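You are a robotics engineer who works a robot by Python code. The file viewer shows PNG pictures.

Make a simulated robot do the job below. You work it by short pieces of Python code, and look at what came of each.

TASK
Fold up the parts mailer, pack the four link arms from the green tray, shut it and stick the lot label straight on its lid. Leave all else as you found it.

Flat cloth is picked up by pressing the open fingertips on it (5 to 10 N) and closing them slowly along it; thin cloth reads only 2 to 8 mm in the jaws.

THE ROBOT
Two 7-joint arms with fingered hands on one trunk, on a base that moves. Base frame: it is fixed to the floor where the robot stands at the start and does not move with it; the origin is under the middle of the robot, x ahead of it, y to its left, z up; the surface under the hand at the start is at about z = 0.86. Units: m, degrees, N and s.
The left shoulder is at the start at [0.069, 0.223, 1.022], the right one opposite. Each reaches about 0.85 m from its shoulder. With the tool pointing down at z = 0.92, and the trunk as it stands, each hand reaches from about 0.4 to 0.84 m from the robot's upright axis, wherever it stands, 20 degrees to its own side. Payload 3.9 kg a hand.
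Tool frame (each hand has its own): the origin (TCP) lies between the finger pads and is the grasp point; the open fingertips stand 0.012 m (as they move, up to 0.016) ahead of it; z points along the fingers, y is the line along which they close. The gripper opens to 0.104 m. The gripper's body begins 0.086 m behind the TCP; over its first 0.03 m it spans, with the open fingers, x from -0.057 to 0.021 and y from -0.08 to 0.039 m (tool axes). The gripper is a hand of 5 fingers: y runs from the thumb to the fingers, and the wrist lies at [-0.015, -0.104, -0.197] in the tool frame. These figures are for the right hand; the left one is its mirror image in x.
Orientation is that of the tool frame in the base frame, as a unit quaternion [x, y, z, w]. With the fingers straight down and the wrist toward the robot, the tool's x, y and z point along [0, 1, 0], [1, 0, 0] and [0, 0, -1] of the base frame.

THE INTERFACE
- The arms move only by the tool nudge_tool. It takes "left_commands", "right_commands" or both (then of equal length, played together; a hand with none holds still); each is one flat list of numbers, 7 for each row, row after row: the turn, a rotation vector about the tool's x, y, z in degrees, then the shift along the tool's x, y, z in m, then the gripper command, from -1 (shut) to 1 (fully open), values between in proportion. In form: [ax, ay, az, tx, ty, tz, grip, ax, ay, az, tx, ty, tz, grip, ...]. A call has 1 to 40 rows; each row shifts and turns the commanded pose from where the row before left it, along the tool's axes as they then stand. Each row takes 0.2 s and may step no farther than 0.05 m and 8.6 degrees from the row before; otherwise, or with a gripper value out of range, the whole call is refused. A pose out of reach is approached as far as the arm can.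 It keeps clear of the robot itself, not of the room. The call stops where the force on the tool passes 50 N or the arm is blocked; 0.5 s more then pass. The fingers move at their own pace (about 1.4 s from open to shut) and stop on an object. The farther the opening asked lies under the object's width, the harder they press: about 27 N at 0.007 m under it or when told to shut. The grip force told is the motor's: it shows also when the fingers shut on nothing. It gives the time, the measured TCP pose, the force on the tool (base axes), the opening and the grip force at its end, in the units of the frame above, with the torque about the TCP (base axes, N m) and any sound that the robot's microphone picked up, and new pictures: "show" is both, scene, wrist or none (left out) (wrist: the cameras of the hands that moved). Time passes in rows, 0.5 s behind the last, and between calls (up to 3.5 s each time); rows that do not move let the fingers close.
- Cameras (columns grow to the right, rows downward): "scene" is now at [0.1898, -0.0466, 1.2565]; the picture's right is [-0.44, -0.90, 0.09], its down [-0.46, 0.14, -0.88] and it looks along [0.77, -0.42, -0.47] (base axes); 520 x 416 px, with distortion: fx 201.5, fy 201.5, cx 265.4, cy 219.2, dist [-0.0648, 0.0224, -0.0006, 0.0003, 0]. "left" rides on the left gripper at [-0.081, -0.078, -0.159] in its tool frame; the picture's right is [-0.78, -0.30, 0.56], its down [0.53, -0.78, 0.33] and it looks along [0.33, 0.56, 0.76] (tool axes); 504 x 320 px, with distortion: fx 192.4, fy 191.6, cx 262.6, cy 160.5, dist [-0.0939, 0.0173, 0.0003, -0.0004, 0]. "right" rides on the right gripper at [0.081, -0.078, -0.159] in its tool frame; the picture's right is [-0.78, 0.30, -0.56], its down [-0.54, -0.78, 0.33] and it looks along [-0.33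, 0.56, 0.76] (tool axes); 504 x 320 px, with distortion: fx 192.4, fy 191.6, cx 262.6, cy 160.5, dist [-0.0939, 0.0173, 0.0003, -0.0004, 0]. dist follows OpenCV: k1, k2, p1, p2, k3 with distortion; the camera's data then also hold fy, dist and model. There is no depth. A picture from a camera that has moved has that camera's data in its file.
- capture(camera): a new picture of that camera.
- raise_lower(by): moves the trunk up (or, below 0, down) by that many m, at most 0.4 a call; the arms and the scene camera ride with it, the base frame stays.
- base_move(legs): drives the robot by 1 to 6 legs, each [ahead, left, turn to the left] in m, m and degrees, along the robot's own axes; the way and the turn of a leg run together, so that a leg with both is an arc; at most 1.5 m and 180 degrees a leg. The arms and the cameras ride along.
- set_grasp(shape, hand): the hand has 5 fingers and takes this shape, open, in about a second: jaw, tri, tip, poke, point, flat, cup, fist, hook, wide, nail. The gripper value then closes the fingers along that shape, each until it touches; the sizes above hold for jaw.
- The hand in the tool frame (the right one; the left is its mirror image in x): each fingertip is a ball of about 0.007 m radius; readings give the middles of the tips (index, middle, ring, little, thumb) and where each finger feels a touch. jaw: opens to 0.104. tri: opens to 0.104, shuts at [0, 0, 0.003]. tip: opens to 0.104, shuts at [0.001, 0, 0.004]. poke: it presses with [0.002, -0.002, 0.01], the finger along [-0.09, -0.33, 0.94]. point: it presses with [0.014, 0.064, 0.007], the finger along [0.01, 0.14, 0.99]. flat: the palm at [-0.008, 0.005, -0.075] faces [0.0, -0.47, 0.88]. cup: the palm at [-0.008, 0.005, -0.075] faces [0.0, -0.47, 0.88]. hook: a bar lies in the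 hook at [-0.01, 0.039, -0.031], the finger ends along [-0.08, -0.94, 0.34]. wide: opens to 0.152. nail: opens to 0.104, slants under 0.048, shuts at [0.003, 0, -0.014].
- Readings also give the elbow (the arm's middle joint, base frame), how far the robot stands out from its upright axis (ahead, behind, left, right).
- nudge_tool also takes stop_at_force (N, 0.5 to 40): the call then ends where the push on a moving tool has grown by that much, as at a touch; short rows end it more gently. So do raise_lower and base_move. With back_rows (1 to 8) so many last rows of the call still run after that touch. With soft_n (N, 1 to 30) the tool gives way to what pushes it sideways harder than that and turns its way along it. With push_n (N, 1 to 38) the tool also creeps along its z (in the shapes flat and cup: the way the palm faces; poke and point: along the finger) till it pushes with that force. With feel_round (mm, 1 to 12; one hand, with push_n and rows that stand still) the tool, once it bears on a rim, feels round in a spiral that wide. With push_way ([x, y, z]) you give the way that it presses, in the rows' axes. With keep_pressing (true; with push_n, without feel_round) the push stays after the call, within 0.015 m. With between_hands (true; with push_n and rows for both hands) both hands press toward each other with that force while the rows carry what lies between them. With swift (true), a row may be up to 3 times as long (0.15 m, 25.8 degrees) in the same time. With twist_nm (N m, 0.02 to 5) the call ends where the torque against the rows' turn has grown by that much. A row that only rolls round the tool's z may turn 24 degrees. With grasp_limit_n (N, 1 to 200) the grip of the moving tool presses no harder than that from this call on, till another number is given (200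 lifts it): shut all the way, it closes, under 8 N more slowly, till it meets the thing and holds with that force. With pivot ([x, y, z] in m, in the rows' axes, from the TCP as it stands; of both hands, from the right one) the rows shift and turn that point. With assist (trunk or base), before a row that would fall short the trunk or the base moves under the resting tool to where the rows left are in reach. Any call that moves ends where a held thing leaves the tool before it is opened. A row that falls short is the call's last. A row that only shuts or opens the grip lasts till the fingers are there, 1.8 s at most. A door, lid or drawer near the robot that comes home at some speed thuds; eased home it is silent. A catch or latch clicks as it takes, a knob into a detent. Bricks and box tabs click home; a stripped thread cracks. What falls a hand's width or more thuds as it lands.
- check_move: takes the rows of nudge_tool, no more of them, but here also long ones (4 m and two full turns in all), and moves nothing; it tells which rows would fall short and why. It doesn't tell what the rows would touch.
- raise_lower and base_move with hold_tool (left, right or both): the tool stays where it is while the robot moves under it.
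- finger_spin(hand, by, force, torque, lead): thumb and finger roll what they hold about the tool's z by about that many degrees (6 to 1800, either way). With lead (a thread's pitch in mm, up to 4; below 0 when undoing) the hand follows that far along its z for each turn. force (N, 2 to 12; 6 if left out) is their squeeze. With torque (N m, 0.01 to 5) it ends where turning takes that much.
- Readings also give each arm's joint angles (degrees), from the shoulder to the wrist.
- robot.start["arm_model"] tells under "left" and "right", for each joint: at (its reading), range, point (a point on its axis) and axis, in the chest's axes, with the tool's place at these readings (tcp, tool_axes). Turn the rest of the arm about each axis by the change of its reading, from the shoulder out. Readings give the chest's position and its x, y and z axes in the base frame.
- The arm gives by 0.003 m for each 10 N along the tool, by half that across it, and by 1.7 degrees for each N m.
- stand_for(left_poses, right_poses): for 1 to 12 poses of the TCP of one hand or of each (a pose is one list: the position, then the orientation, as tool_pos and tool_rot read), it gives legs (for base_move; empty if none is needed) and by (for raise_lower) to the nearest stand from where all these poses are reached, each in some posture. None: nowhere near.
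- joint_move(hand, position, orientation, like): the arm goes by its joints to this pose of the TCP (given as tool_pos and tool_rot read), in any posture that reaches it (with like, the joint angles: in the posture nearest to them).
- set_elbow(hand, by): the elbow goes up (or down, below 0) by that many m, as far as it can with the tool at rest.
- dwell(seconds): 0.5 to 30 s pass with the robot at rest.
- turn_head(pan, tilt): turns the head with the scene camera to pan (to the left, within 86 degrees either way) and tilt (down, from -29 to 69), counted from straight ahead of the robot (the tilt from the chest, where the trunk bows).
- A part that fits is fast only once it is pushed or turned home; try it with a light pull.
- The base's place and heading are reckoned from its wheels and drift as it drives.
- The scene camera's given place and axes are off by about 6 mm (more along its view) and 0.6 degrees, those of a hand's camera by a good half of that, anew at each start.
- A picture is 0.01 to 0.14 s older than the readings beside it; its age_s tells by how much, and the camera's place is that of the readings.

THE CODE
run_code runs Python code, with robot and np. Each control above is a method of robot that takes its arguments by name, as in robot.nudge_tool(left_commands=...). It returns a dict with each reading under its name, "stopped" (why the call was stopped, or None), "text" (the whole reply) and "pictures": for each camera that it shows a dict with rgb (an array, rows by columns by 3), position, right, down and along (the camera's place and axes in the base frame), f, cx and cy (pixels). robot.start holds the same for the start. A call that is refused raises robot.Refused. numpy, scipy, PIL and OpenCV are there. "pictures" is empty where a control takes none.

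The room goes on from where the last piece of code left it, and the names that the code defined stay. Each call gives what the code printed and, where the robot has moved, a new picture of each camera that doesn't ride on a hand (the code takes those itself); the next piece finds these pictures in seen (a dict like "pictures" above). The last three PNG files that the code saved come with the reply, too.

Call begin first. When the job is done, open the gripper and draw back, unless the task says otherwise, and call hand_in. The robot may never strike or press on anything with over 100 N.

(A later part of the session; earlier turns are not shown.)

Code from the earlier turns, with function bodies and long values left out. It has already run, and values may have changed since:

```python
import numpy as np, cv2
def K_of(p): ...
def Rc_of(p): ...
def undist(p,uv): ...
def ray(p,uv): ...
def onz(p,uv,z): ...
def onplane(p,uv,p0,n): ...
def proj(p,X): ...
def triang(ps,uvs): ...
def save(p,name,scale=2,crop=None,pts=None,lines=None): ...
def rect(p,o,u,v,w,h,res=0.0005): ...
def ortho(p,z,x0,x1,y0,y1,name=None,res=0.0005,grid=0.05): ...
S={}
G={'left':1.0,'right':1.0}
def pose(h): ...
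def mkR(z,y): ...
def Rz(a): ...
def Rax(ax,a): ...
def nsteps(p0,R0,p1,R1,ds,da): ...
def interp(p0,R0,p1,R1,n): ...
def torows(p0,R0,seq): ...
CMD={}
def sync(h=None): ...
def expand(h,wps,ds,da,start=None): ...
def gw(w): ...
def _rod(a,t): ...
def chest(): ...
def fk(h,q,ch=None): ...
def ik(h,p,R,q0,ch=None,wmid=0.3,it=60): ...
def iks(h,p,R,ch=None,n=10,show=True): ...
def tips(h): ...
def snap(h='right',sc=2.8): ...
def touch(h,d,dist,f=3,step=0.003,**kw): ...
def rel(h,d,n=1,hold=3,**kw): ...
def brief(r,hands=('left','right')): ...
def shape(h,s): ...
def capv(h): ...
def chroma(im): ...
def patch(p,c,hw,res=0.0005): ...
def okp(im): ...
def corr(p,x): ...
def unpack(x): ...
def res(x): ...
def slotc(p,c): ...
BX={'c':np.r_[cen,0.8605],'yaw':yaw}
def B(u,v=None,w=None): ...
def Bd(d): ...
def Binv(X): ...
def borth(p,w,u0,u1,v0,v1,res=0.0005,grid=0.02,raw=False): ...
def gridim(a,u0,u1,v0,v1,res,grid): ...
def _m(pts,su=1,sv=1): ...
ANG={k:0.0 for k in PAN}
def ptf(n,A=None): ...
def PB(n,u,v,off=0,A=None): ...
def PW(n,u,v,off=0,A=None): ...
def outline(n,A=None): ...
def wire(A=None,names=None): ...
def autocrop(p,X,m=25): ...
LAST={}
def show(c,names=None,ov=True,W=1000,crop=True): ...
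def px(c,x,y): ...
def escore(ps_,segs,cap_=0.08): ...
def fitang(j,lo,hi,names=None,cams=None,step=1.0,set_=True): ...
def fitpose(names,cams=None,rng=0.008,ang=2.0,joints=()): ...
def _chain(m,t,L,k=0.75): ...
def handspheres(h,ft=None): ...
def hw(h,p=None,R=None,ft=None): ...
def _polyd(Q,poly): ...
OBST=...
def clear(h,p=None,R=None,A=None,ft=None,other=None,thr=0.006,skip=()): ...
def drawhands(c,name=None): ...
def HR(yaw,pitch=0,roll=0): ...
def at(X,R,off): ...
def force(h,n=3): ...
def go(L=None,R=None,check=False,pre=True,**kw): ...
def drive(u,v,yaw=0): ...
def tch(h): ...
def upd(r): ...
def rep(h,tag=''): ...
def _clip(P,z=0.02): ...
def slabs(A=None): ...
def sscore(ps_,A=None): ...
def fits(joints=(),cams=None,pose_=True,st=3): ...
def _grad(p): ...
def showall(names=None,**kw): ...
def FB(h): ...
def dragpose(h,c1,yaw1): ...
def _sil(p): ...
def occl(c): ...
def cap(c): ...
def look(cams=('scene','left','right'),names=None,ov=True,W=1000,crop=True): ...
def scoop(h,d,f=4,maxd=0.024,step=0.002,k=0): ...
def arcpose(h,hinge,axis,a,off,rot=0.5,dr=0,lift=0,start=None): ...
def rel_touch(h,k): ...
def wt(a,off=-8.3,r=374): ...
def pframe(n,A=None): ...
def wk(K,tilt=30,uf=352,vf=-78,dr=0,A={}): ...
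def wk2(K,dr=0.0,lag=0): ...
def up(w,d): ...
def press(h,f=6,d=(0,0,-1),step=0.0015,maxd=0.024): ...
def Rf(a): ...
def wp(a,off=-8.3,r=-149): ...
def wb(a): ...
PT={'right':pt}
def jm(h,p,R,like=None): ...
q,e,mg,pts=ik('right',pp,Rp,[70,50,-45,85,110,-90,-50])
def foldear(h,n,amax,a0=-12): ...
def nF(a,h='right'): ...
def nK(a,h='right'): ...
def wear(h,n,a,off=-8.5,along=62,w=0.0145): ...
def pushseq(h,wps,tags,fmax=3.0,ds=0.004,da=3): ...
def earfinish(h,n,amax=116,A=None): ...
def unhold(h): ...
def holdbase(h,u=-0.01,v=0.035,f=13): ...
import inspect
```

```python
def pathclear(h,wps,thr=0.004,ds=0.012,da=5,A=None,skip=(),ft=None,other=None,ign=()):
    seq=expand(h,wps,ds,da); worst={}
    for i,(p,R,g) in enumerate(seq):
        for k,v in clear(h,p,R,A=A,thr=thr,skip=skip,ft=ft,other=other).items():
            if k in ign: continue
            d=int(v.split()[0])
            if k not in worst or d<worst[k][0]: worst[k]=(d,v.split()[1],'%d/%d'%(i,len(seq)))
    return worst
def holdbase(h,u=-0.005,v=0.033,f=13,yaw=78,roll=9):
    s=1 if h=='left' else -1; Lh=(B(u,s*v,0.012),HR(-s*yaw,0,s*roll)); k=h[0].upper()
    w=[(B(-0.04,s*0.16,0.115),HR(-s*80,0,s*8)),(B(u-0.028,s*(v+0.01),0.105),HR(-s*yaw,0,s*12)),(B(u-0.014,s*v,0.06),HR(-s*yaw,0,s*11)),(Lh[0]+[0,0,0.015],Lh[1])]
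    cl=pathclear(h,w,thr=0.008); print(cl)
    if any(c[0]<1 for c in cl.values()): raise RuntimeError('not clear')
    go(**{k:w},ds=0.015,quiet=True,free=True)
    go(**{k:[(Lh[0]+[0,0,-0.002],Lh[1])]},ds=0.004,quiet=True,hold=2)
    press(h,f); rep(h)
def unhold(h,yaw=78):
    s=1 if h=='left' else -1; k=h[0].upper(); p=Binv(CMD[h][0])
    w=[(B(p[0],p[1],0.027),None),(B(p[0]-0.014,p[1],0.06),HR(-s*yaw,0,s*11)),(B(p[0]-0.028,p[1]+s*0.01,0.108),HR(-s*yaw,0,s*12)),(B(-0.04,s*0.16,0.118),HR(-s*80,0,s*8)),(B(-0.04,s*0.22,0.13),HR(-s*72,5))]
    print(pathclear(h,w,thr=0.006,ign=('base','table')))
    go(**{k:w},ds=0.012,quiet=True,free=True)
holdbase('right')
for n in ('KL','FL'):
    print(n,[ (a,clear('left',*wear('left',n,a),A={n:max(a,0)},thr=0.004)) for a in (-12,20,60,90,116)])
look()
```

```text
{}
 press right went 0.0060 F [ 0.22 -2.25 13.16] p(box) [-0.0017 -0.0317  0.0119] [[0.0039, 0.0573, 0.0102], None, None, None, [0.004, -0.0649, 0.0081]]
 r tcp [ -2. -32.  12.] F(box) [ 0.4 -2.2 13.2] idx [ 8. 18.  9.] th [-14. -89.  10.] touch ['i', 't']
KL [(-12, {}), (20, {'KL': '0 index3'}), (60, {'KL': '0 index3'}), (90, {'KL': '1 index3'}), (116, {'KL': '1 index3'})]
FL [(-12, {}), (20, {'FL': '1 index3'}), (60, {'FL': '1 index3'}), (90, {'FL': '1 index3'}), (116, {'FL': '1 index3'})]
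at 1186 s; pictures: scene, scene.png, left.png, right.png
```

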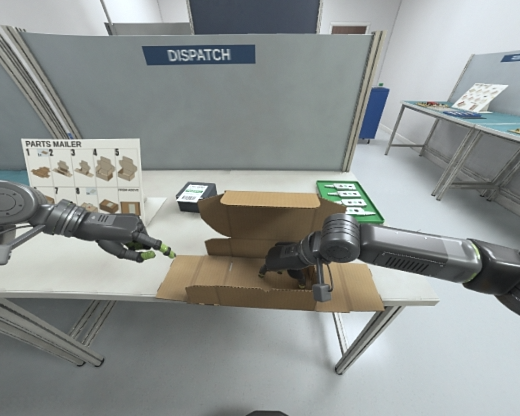

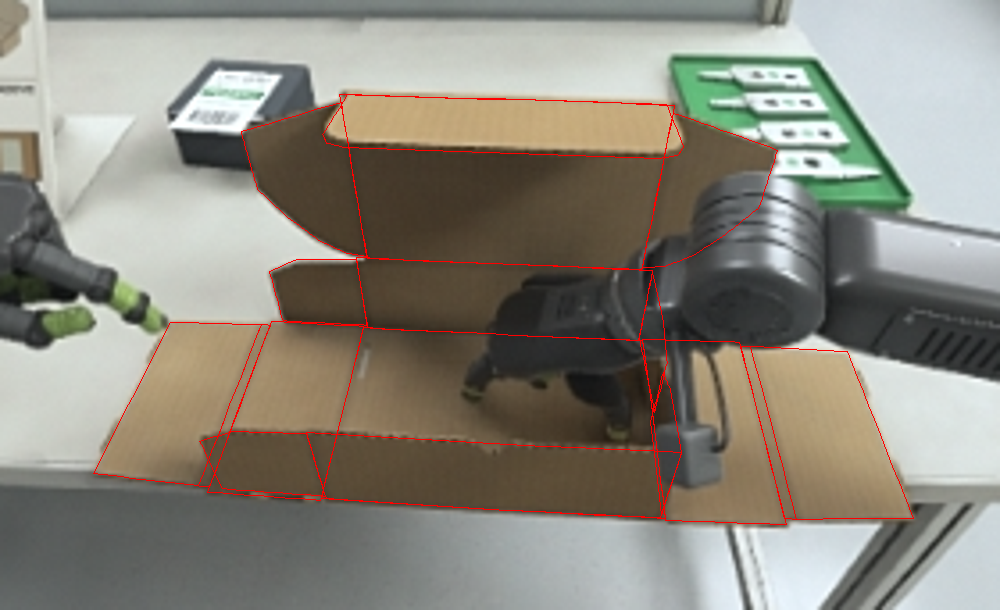

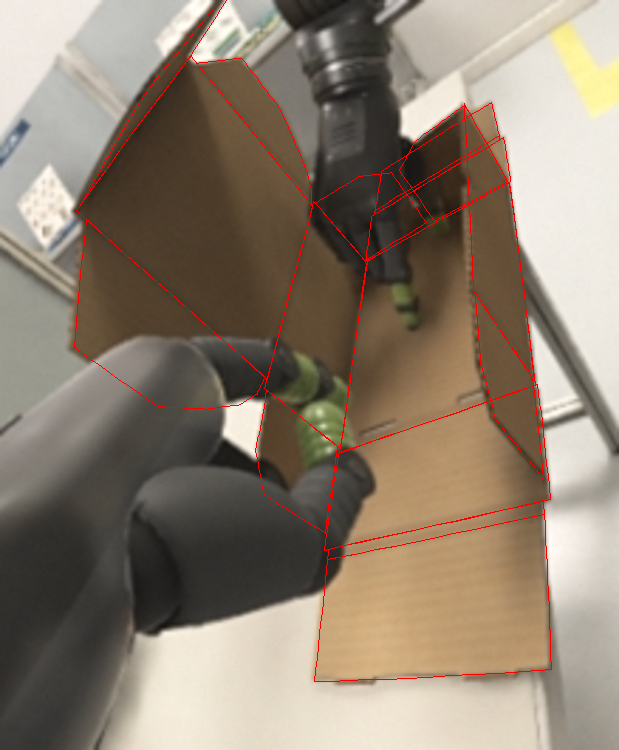

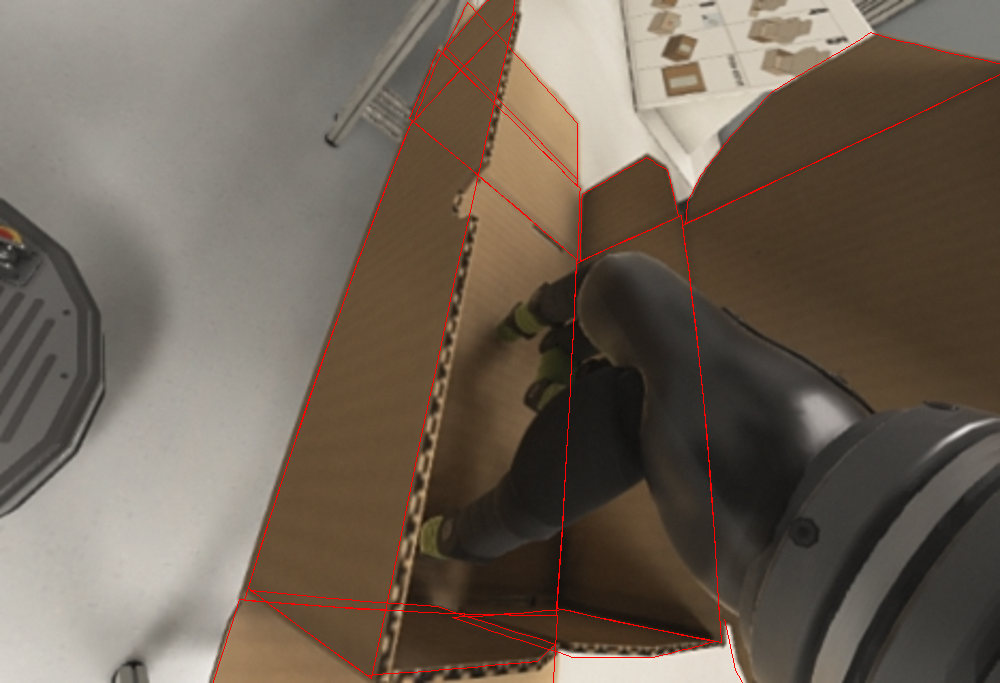

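```python
h='left';n='KL'
w0=wear(h,n,-12)
W=[(B(0.0,0.30,0.10),HR(-88,12)),(w0[0]+Bd([0,0.05,0.04]),w0[1]),(w0[0]+Bd([0,0.045,0.008]),w0[1]),(w0[0]+Bd([0,0,0.004]),w0[1])]
cl=pathclear(h,W,thr=0.012); print(cl)
if all(c[0]>2 for c in cl.values()):
    go(L=W[:3],ds=0.02,quiet=True,free=True); go(L=W[3:],ds=0.01,quiet=True,free=True,hold=2); rep(h)
    go(L=w0,ds=0.003,quiet=True,hold=2); rep(h)
    A=[5,12,19,26,34,45]
    ok=pushseq(h,[wear(h,n,a) for a in A],A)
    rep('right')
    look(); fitang(n,20,60)
    showall()
```

```text
{'card': (-31, 'wrist', '17/25'), 'table': (11, 'index3', '24/25')}
at 1186 s; pictures: none, as the robot has not moved
```

```python
for w in W:
    P,r,nm=hw('left',*w); k=[i for i,x in enumerate(nm) if x=='wrist'][-1]; print(np.round(P[k],3), np.round(P[-1],3))
p=LAST['scene']; save(p,'scene.png',4,(0,110,200,260))
p=LAST['right']; print(p['rgb'].shape); save(p,'right.png',2)
```

```text
[0.467 0.015 1.132] [ 0.366 -0.005  1.107]
[ 0.623 -0.023  1.072] [ 0.52  -0.018  1.048]
[ 0.622 -0.028  1.04 ] [ 0.519 -0.023  1.016]
[ 0.619 -0.073  1.036] [ 0.516 -0.068  1.012]
(320, 504, 3)
at 1186 s; pictures: scene.png, right.png
```

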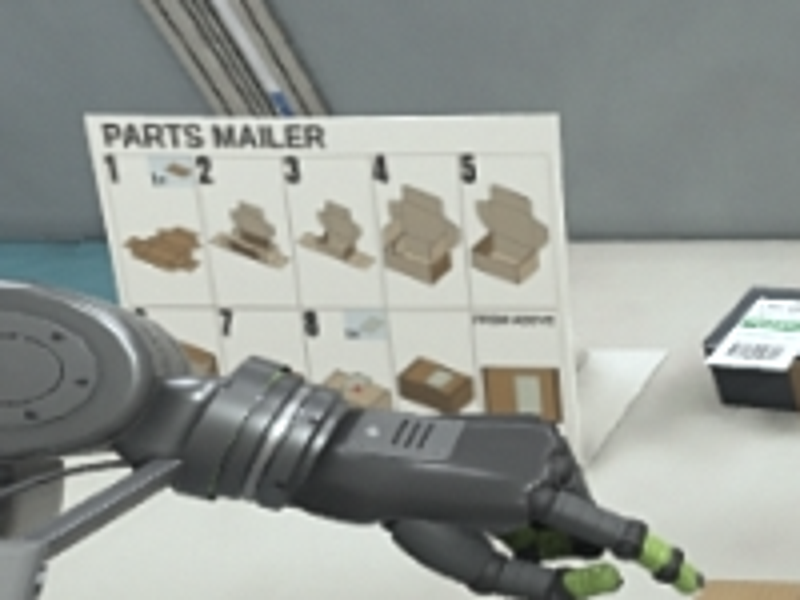

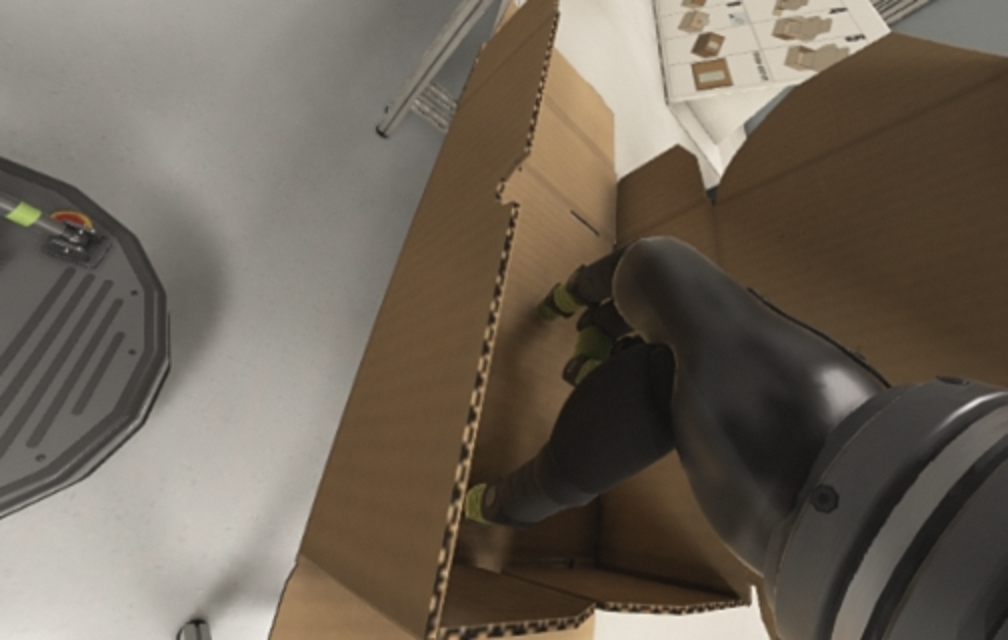

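```python
ps,pr=LAST['scene'],LAST['right']
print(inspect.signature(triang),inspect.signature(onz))
s=lambda x,y:(x/4-.5,y/4+110-.5); r_=lambda x,y:(x/2-.5,y/2-.5)
print(triang([(ps,s(559,113)),(pr,r_(890,30))]))
print(onz(pr,r_(668,103),0.8605),onz(ps,s(668,350),0.8605))
q=S['left_joint angles']
for w in W:
    q,e,mg,pts=ik('left',*w,q); print(np.round(q),np.round(pts[3],3),np.round(pts[5],3))
```

```text
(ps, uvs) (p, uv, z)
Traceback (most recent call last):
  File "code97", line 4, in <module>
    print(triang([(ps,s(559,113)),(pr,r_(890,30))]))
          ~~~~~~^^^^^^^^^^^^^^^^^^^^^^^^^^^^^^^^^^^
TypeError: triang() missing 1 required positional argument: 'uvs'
at 1186 s; pictures: none, as the robot has not moved
```

```python
print(triang([ps,pr],[s(559,113),r_(890,30)]))
print(onz(pr,r_(668,103),0.8605),onz(ps,s(668,350),0.8605))
q=S['left_joint angles']
for w in W:
    q,e,mg,pts=ik('left',*w,q); print(np.round(q),np.round(pts[3],3),np.round(pts[5],3))
```

```text
(array([ 0.735 , -0.0173,  1.1272]), [0.024745290828499213, 0.02474529082849936])
[[0.6616 0.0284 0.8605]] [[0.847  0.0037 0.8605]]
[ 70.  60. -48.  82. 121. -91. -68.] [0.184 0.083 1.047] [0.467 0.016 1.132]
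[  88.   20.  -47.   10.   95. -110. -109.] [ 0.325 -0.097  1.086] [ 0.618 -0.023  1.073]
[  85.   19.  -38.    9.   85. -108. -111.] [ 0.324 -0.101  1.071] [ 0.617 -0.028  1.042]
[  81.   22.  -54.   25.  105. -102. -101.] [ 0.316 -0.088  1.047] [ 0.619 -0.072  1.036]
at 1186 s; pictures: none, as the robot has not moved
```

```python
OBST['card']=(np.array([0.785,0.24,1.0]),0,np.array([0.075,0.24,0.14]))
OBST['card2']=(np.array([0.75,0.24,0.92]),0,np.array([0.10,0.24,0.06]))
def wear(h,n,a,off=-8.5,along=62,w=0.0145,yK=(94,72)):
    s=1 if n[1]=='L' else -1; f=-1 if n[0]=='F' else 1
    yaw=np.interp(a,[0,115],[60,92] if n[0]=='F' else yK); R=HR(-s*yaw,12)
    X=PB(n,f*(76.5+12),s*(113.5+along),off,{n:a,n[0]:90}); X[2]=w
    return (at(B(X),R,np.array(PT[h])),R)
for a in (-12,0,12,26,45,70,95,116):
    w=wear('left','KL',a); q,e,mg,pts=ik('left',*w,S['left_joint angles']); print(a,clear('left',*w,A={'KL':max(a,0)},thr=0.02),np.round(q),round(mg))
```

```text
-12 {'KL': '12 index3', 'SL': '15 index3', 'table': '7 index3'} [ 75.  31. -54.  43. 109. -94. -88.] 21
0 {'KL': '0 index3', 'SL': '6 index3', 'BL': '18 index3', 'IL': '19 thumb2', 'table': '7 index3'} [ 73.  34. -54.  50. 110. -92. -86.] 23
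12 {'KL': '0 index3', 'SL': '4 index3', 'BL': '16 index3', 'IL': '16 thumb2', 'table': '7 index3'} [ 70.  39. -52.  58. 110. -89. -81.] 26
26 {'KL': '0 index3', 'SL': '4 index3', 'BL': '18 index3', 'IL': '16 thumb2', 'table': '7 index3'} [ 66.  43. -49.  68. 110. -86. -75.] 29
45 {'KL': '0 index3', 'SL': '4 index3', 'IL': '16 thumb2', 'table': '7 index3'} [ 60.  46. -46.  78. 108. -81. -68.] 34
70 {'KL': '0 index3', 'SL': '4 index3', 'BL': '16 thumb2', 'IL': '16 thumb2', 'table': '7 index3'} [ 54.  49. -42.  90. 104. -76. -58.] 39
95 {'base': '4 index3', 'KL': '1 index3', 'SL': '4 index3', 'table': '7 index3'} [ 50.  50. -40.  98.  99. -70. -48.] 45
116 {'base': '4 index3', 'KL': '1 index3', 'SL': '16 thumb2', 'table': '7 index3'} [ 50.  49. -41. 102.  94. -67. -40.] 42
at 1186 s; pictures: none, as the robot has not moved
```

```python
h='left';n='KL'
w0=wear(h,n,-12)
W=[(B(0.0,0.29,0.10),HR(-85,12)),(w0[0]+Bd([0,0.04,0.04]),w0[1]),(w0[0]+Bd([0,0.035,0.008]),w0[1]),(w0[0]+Bd([0,0,0.004]),w0[1])]
cl=pathclear(h,W,thr=0.012); print(cl)
if all(c[0]>2 for c in cl.values()):
    go(L=W[:3],ds=0.02,quiet=True,free=True); go(L=W[3:],ds=0.01,quiet=True,free=True,hold=2); rep(h)
    go(L=w0,ds=0.003,quiet=True,hold=2); rep(h)
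    A=[5,12,19,26,34,45]
    ok=pushseq(h,[wear(h,n,a) for a in A],A)
    rep('right')
    look(); fitang(n,20,60)
    showall()
```

```text
{'table': (11, 'index3', '21/22')}
 l tcp [114. 233.   5.] F(box) [ 0.6  0.1 -0.1] idx [ 96. 172.  18.] th [ 95. 209.  38.] touch []
 l tcp [116. 233.   0.] F(box) [-0.4  0.  -0.4] idx [ 98. 172.  14.] th [ 96. 210.  33.] touch []
5 l tcp [ 96. 237.  -0.] F(box) [ 0.5  0.  -0.2] idx [ 80. 176.  13.] th [ 77. 213.  33.] touch []
12 l tcp [ 87. 238.  -1.] F(box) [0.7 0.1 0.1] idx [ 72. 177.  11.] th [ 68. 213.  32.] touch ['i']
19 l tcp [ 78. 236.  -0.] F(box) [ 1.2 -0.   0.2] idx [ 64. 175.  12.] th [ 60. 211.  33.] touch ['i']
26 l tcp [ 68. 236.  -2.] F(box) [1.1 0.5 0. ] idx [ 56. 175.  11.] th [ 51. 210.  31.] touch ['i']
34 l tcp [ 59. 232.  -0.] F(box) [1.2 0.2 0.3] idx [ 49. 171.  13.] th [ 43. 206.  33.] touch ['i']
45 l tcp [ 47. 226.   0.] F(box) [ 0.8  0.4 -0. ] idx [ 38. 163.  13.] th [ 31. 200.  33.] touch ['i']
 r tcp [ -2. -30.  12.] F(box) [ 0.4 -0.7 14.2] idx [ 9. 20.  9.] th [-15. -86.  11.] touch ['i', 't']
 fit KL [(50.0, 1.03), (41.0, 0.9)]
at 1210 s; pictures: scene, scene.png, left.png, right.png
```

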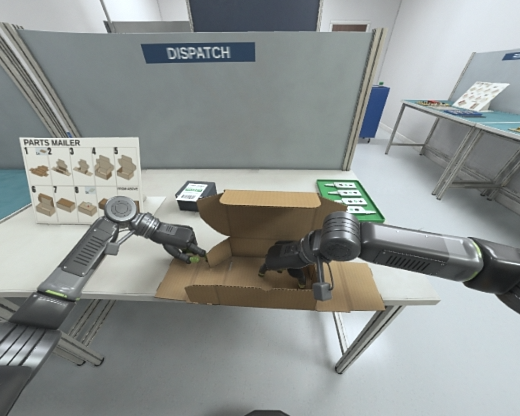

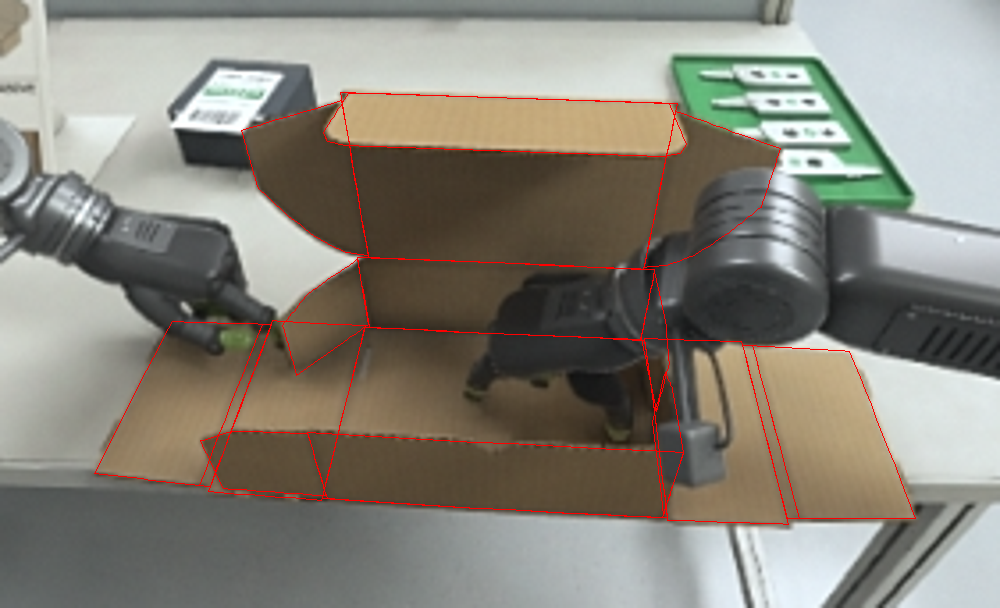

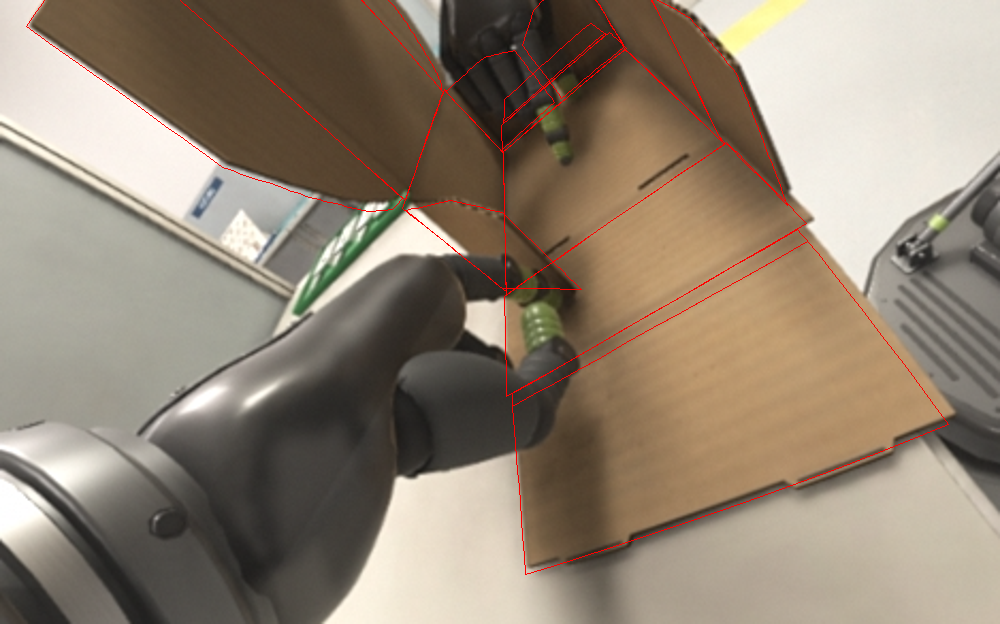

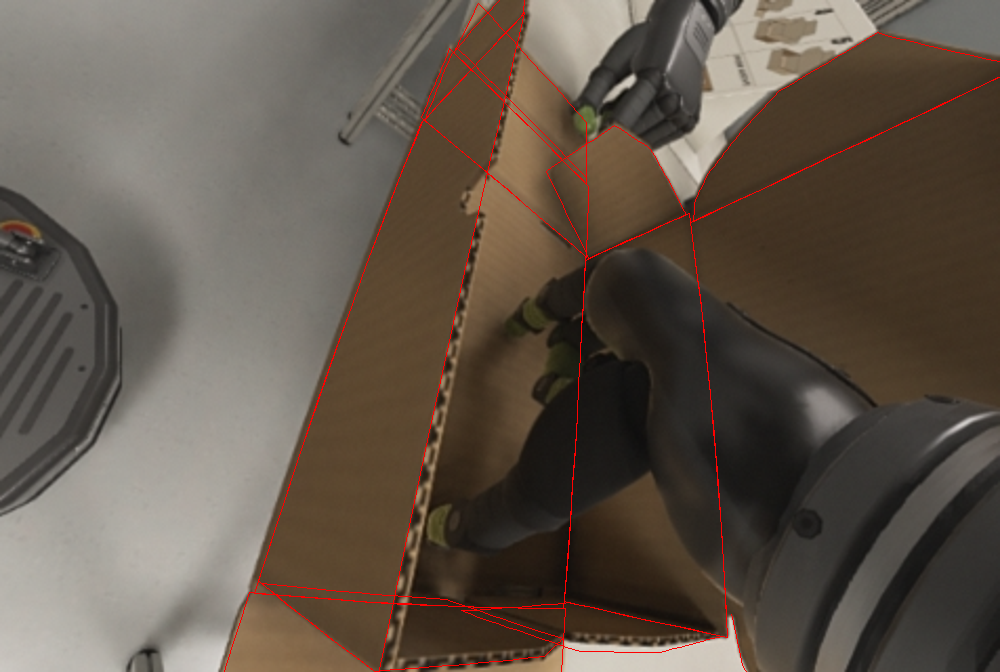

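```python
earfinish('left','KL',116); rep('right')
```

```text
56 l tcp [ 34. 217.  -1.] F(box) [ 0.6  0.8 -0.3] idx [ 28. 155.  12.] th [ 19. 191.  33.] touch ['i']
68 l tcp [ 24. 208.  -0.] F(box) [ 0.6  0.7 -0.2] idx [ 20. 145.  13.] th [ 11. 181.  33.] touch ['i']
80 l tcp [ 16. 196.  -0.] F(box) [0.2 0.5 0.1] idx [ 14. 134.  13.] th [  3. 168.  33.] touch ['i']
92 l tcp [ 12. 185.  -1.] F(box) [-0.1  0.5  0. ] idx [ 13. 123.  12.] th [  1. 156.  32.] touch ['i']
104 l tcp [  9. 170.  -0.] F(box) [-0.2  0.9 -0.2] idx [ 13. 106.  13.] th [ -1. 141.  33.] touch ['i']
116 l tcp [ 10. 156.  -0.] F(box) [-0.3  0.7 -0.2] idx [16. 93. 13.] th [  0. 127.  33.] touch ['i']
 fit KL [(115.0, 1.42), (128.0, 0.73)]
 fit KL [(84.0, 1.62), (104.5, 0.93)]
 r tcp [ -2. -30.  12.] F(box) [ 1.  -0.  14.3] idx [10. 19.  9.] th [-16. -86.  10.] touch ['i', 't']
at 1235 s; pictures: scene, scene.png, left.png, right.png
```

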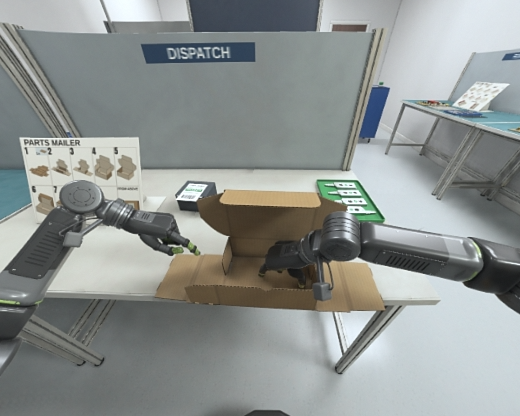

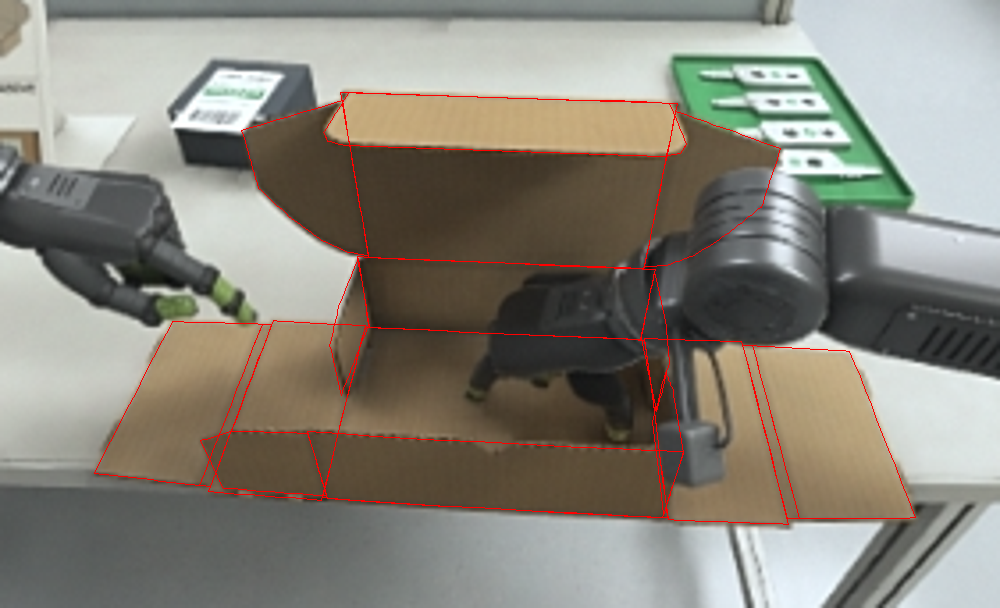

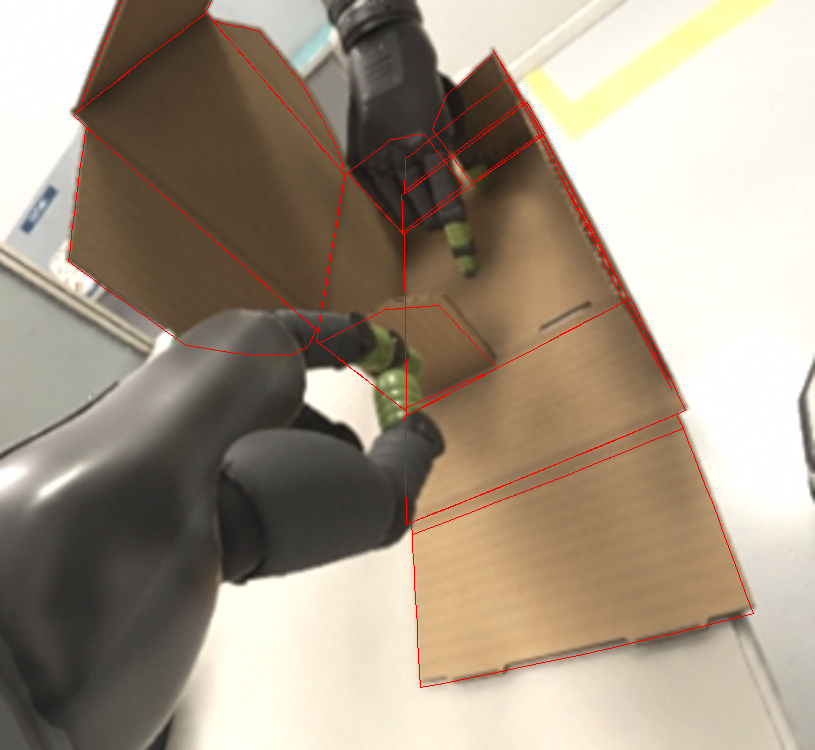

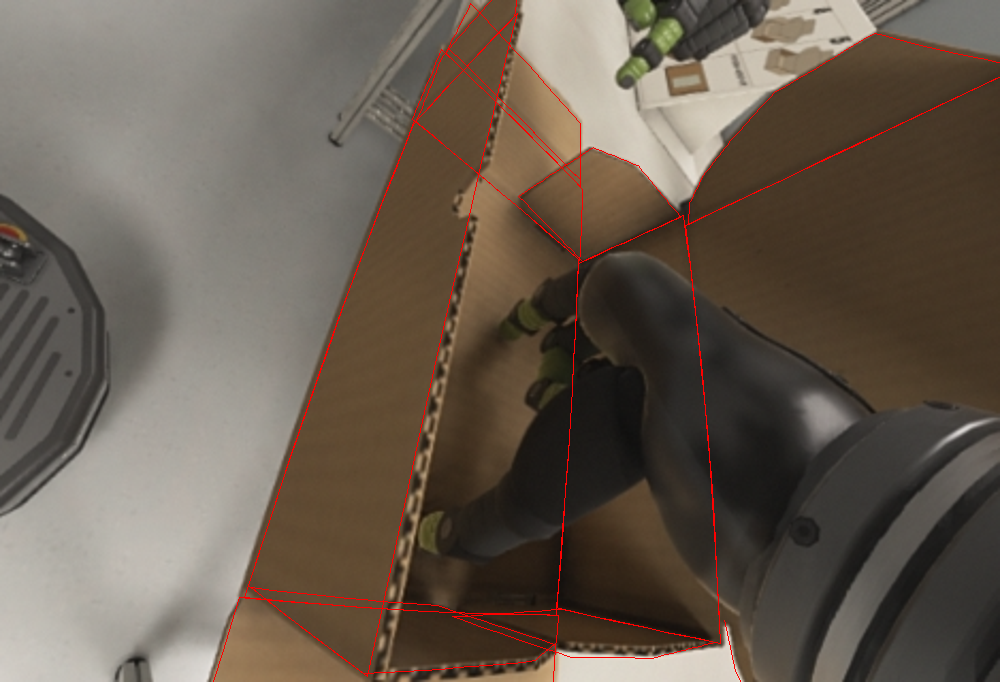

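```python
h='left';n='FL'
w0=wear(h,n,-12)
W=[(B(-0.05,0.29,0.10),HR(-68,12)),(w0[0]+Bd([-0.005,0.045,0.07]),w0[1]),(w0[0]+Bd([-0.005,0.04,0.008]),w0[1]),(w0[0]+Bd([0,0,0.004]),w0[1])]
cl=pathclear(h,W,thr=0.012); print(cl)
if all(c[0]>2 for c in cl.values()):
    go(L=W[:3],ds=0.02,quiet=True,free=True); go(L=W[3:],ds=0.01,quiet=True,free=True,hold=2); rep(h)
    go(L=w0,ds=0.003,quiet=True,hold=2); rep(h)
    A=[5,12,19,26,34,45]
    ok=pushseq(h,[wear(h,n,a) for a in A],A)
    rep('right')
    look(); fitang(n,20,60)
    showall()
```

```text
{}
 l tcp [-119.  233.    4.] F(box) [-0.1 -0.2  0.8] idx [-101.  173.   16.] th [-122.  203.   37.] touch []
 l tcp [-119.  232.   -0.] F(box) [-0.5  0.  -0.1] idx [-100.  172.   12.] th [-121.  202.   33.] touch []
5 l tcp [-98. 236.  -0.] F(box) [-0.4 -0.3  0.4] idx [-81. 176.  12.] th [-101.  206.   33.] touch ['i']
12 l tcp [-87. 238.  -0.] F(box) [-0.8  0.2  0.5] idx [-71. 179.  13.] th [-92. 208.  33.] touch ['i']
19 l tcp [-79. 237.  -1.] F(box) [-1.1  0.1 -0.1] idx [-66. 176.  11.] th [-85. 207.  32.] touch ['i']
26 l tcp [-68. 236.   0.] F(box) [-0.8  0.9 -0.4] idx [-57. 173.  14.] th [-75. 206.  33.] touch ['i']
34 l tcp [-58. 233.   0.] F(box) [-1.   0.5  0.2] idx [-50. 171.  14.] th [-67. 203.  33.] touch ['i']
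45 l tcp [-44. 228.  -0.] F(box) [-0.7  0.9  0.1] idx [-38. 164.  12.] th [-54. 198.  33.] touch ['i']
 r tcp [ -3. -30.  12.] F(box) [ 0.8  0.2 13.5] idx [ 9. 20.  9.] th [-17. -85.  10.] touch ['i', 't']
 fit FL [(46.0, 1.06), (36.0, 0.56), (29.0, 0.49)]
at 1258 s; pictures: scene, scene.png, left.png, right.png
```

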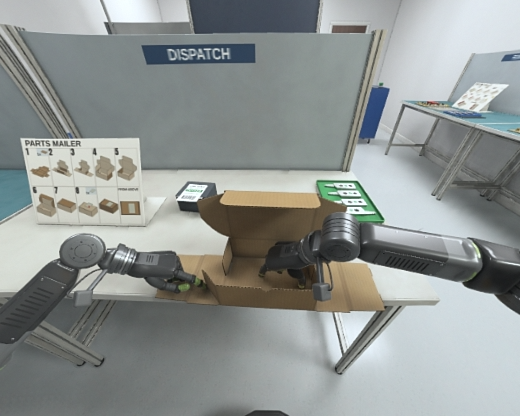

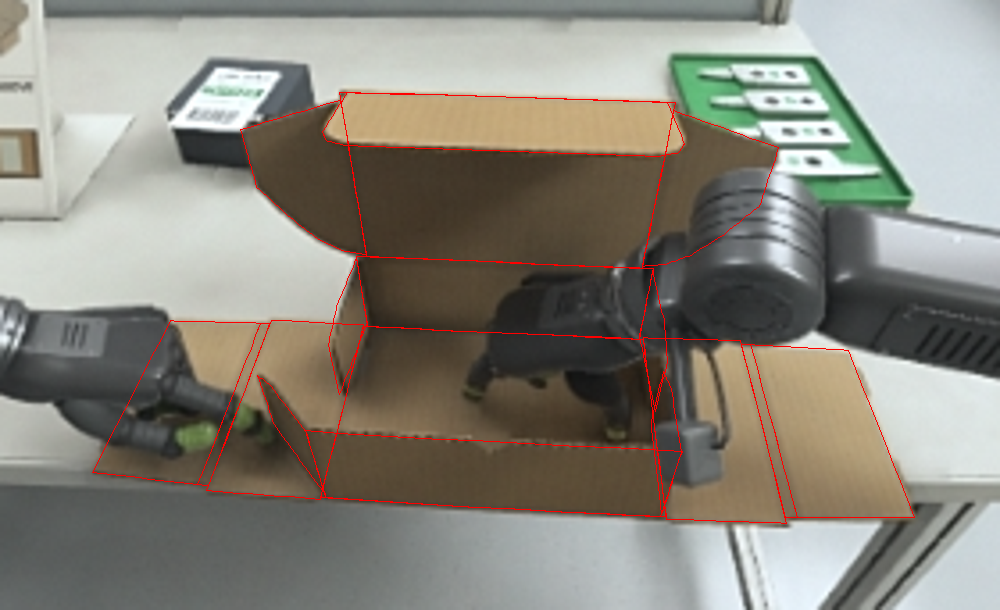

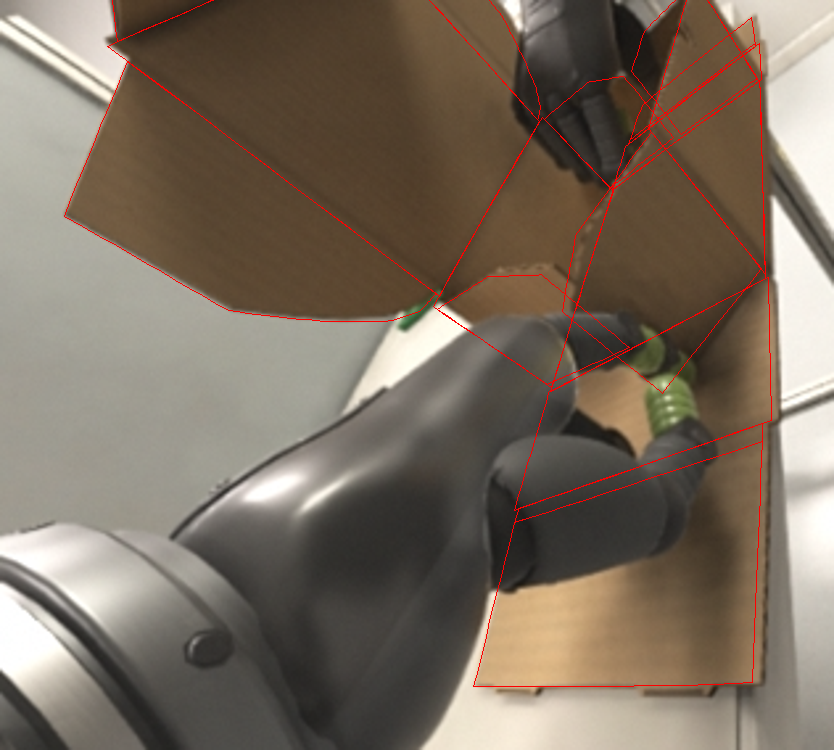

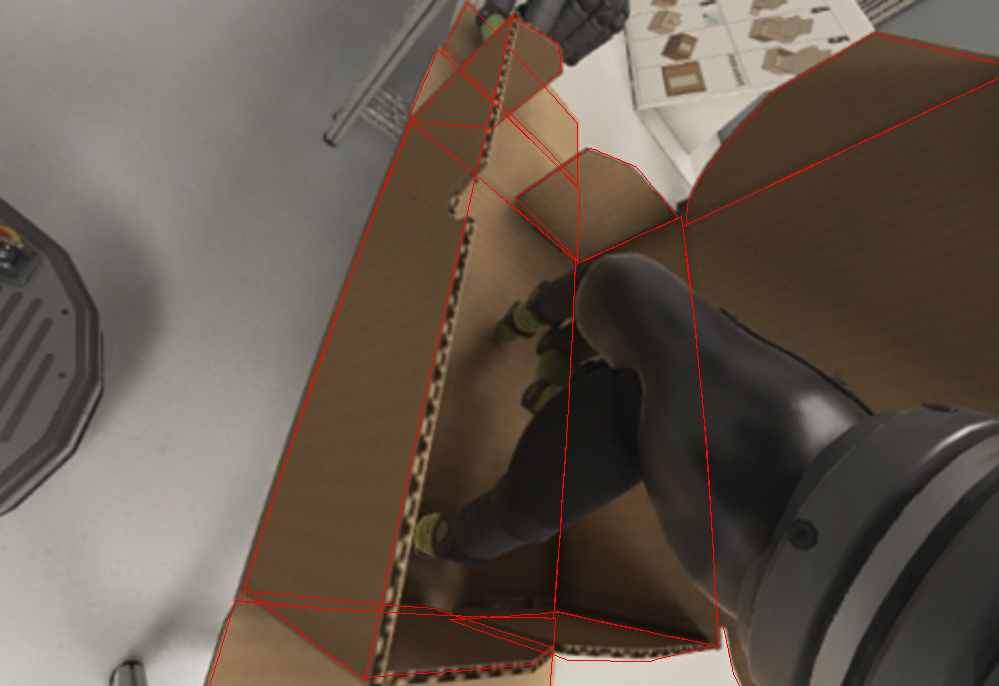

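```python
earfinish('left','FL',116); rep('right')
```

```text
56 l tcp [-31. 218.  -1.] F(box) [-0.5  0.7  0.1] idx [-29. 155.  12.] th [-43. 189.  32.] touch ['i']
68 l tcp [-20. 209.  -2.] F(box) [-0.8  0.4 -0.4] idx [-21. 146.  10.] th [-33. 181.  31.] touch ['i']
80 l tcp [-11. 196.   0.] F(box) [ 0.1  1.  -0.4] idx [-16. 133.  13.] th [-25. 169.  33.] touch ['i']
92 l tcp [ -4. 184.   0.] F(box) [-0.1  0.6 -0.1] idx [-12. 122.  12.] th [-20. 158.  33.] touch ['i']
104 l tcp [ -1. 169.  -1.] F(box) [-0.1  0.7 -0.5] idx [-13. 108.  13.] th [-18. 143.  33.] touch ['i']
116 l tcp [ -2. 155.  -2.] F(box) [0.3 0.7 0. ] idx [-18.  95.  11.] th [-21. 131.  31.] touch ['i']
 fit FL [(118.0, 1.06), (98.0, 0.69)]
 fit FL [(87.5, 1.4), (93.0, 1.06), (101.0, 0.91)]
 r tcp [ -2. -30.  12.] F(box) [ 0.8  0.5 13.3] idx [ 7. 20.  8.] th [-16. -86.  10.] touch ['i', 't']
at 1283 s; pictures: scene, scene.png, left.png, right.png
```

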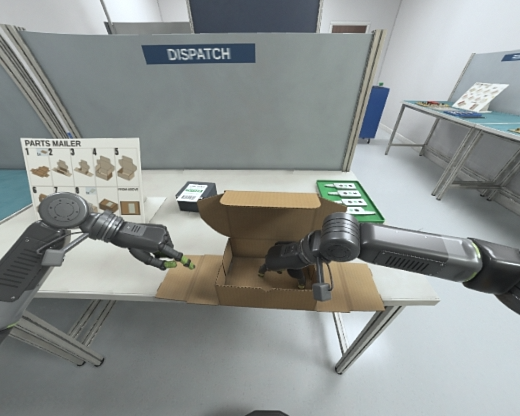

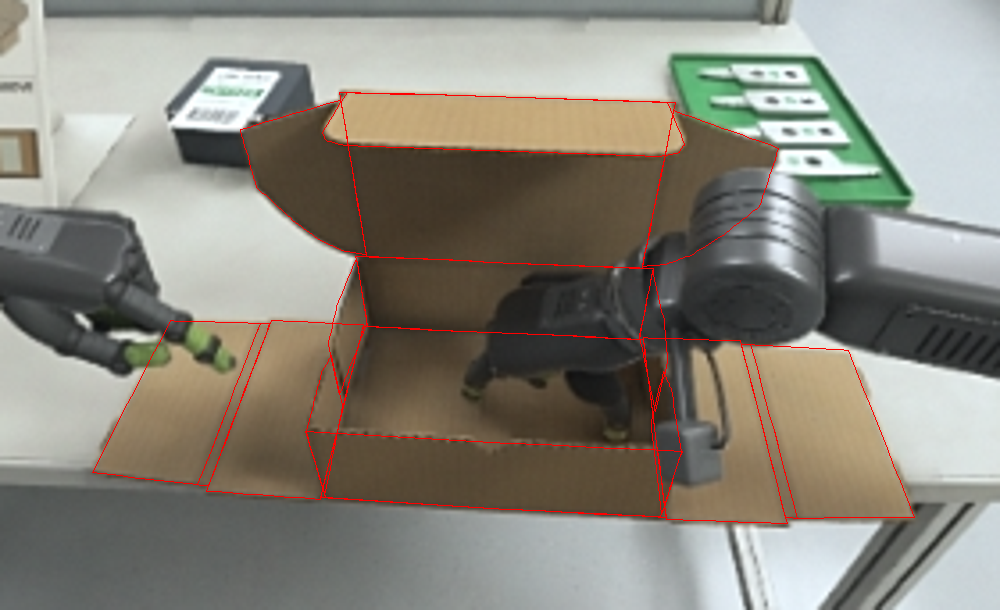

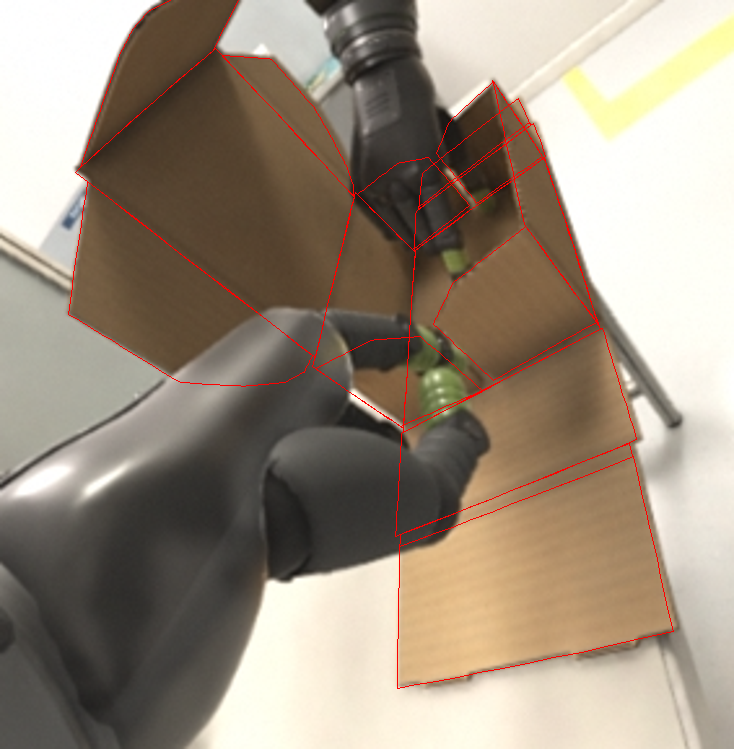

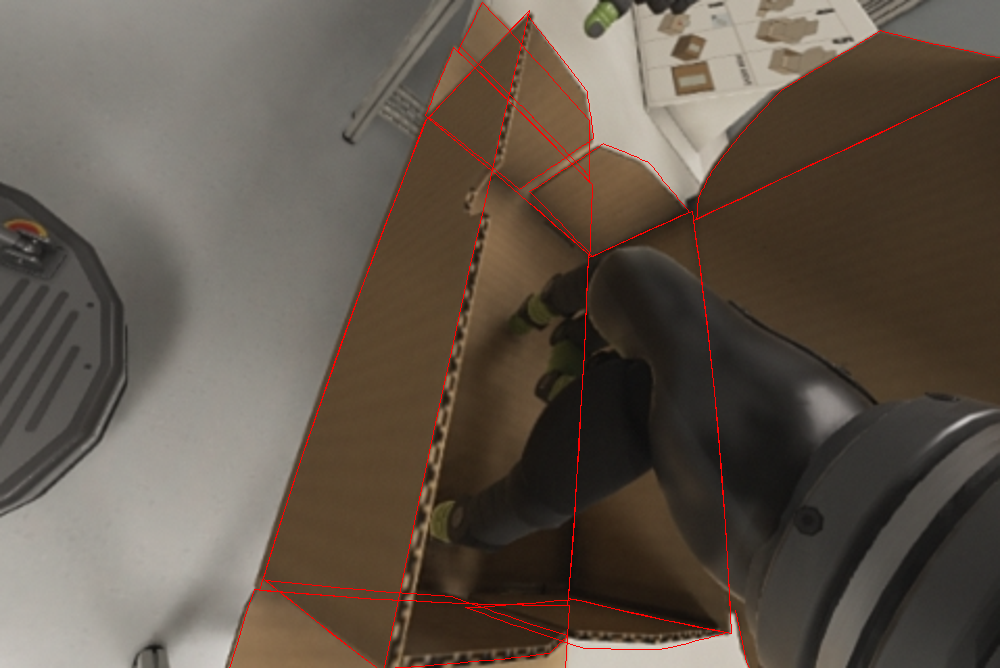

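```python
h='left'
a=nF(97,h); b=nF(84,h)
W=[(B(-0.04,0.24,0.13),HR(-80,5)),(a[0]+[0,0,0.04],a[1]),a]
print(pathclear(h,W,thr=0.012), clear(h,*b,A={'F':84},thr=0.01))
a2=nK(99,h); b2=nK(83,h)
print(clear(h,*a2,thr=0.012),clear(h,*b2,A={'K':83},thr=0.012), clear(h,a2[0]+[0,0,0.035],a2[1],thr=0.012))
```

```text
{'F': (8, 'index3', '16/18'), 'FL': (9, 'thumb3', '17/18')} {'F': '0 index3'}
{'FL': '10 thumb2', 'KL': '-3 thumb3'} {'K': '2 index3', 'lid': '6 index3', 'KL': '-7 thumb3', 'DL': '8 index3'} {}
at 1283 s; pictures: none, as the robot has not moved
```

```python
go(L=W,ds=0.015,quiet=True,free=True,hold=1); rep(h)
pushseq(h,[nF(x,h) for x in (92,88,85,82.5)],[92,88,85,82.5],fmax=3.5)
go(L=[nF(95,h),(a[0]+[0,0,0.05],a[1])],ds=0.01,quiet=True)
def nL(h,K,uf=225,vf=108):
    s=1 if h=='left' else -1; R=HR(-s*50,35); return (at(PW('lid',uf,s*vf,8.5,{'K':K}),R,PT[h]),R)
W=[(B(-0.04,0.20,0.13),HR(-65,20)),nL(h,101)]
print(pathclear(h,W,thr=0.012),clear(h,*nL(h,83),A={'K':83},thr=0.012))
go(L=W,check=True)
look(); fitang('F',80,95,step=0.5); showall()
```

```text
l tcp [-59. 150.  71.] F(box) [-0.3 -0.4 -0.4] idx [-61.  86.  71.] th [-71. 116.  98.] touch []
92 l tcp [-63. 151.  73.] F(box) [-0.2  0.1  0.1] idx [-64.  87.  72.] th [-75. 117. 100.] touch []
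88 l tcp [-66. 150.  71.] F(box) [ 0.2 -0.2 -0.3] idx [-68.  86.  71.] th [-79. 116.  98.] touch []
85 l tcp [-71. 150.  72.] F(box) [ 0.5 -0.3  0.1] idx [-74.  86.  71.] th [-83. 116.  99.] touch ['i']
82.5 l tcp [-75. 149.  74.] F(box) [ 0.5  0.1 -0.1] idx [-77.  84.  73.] th [-87. 115. 101.] touch ['i']
{} {'lid': '1 index3', 'DL': '1 index3'}
CHECK: every row is in reach
 fit F [(88.0, 1.73), (85.5, 1.64)]
at 1301 s; pictures: scene, scene.png, left.png, right.png
```

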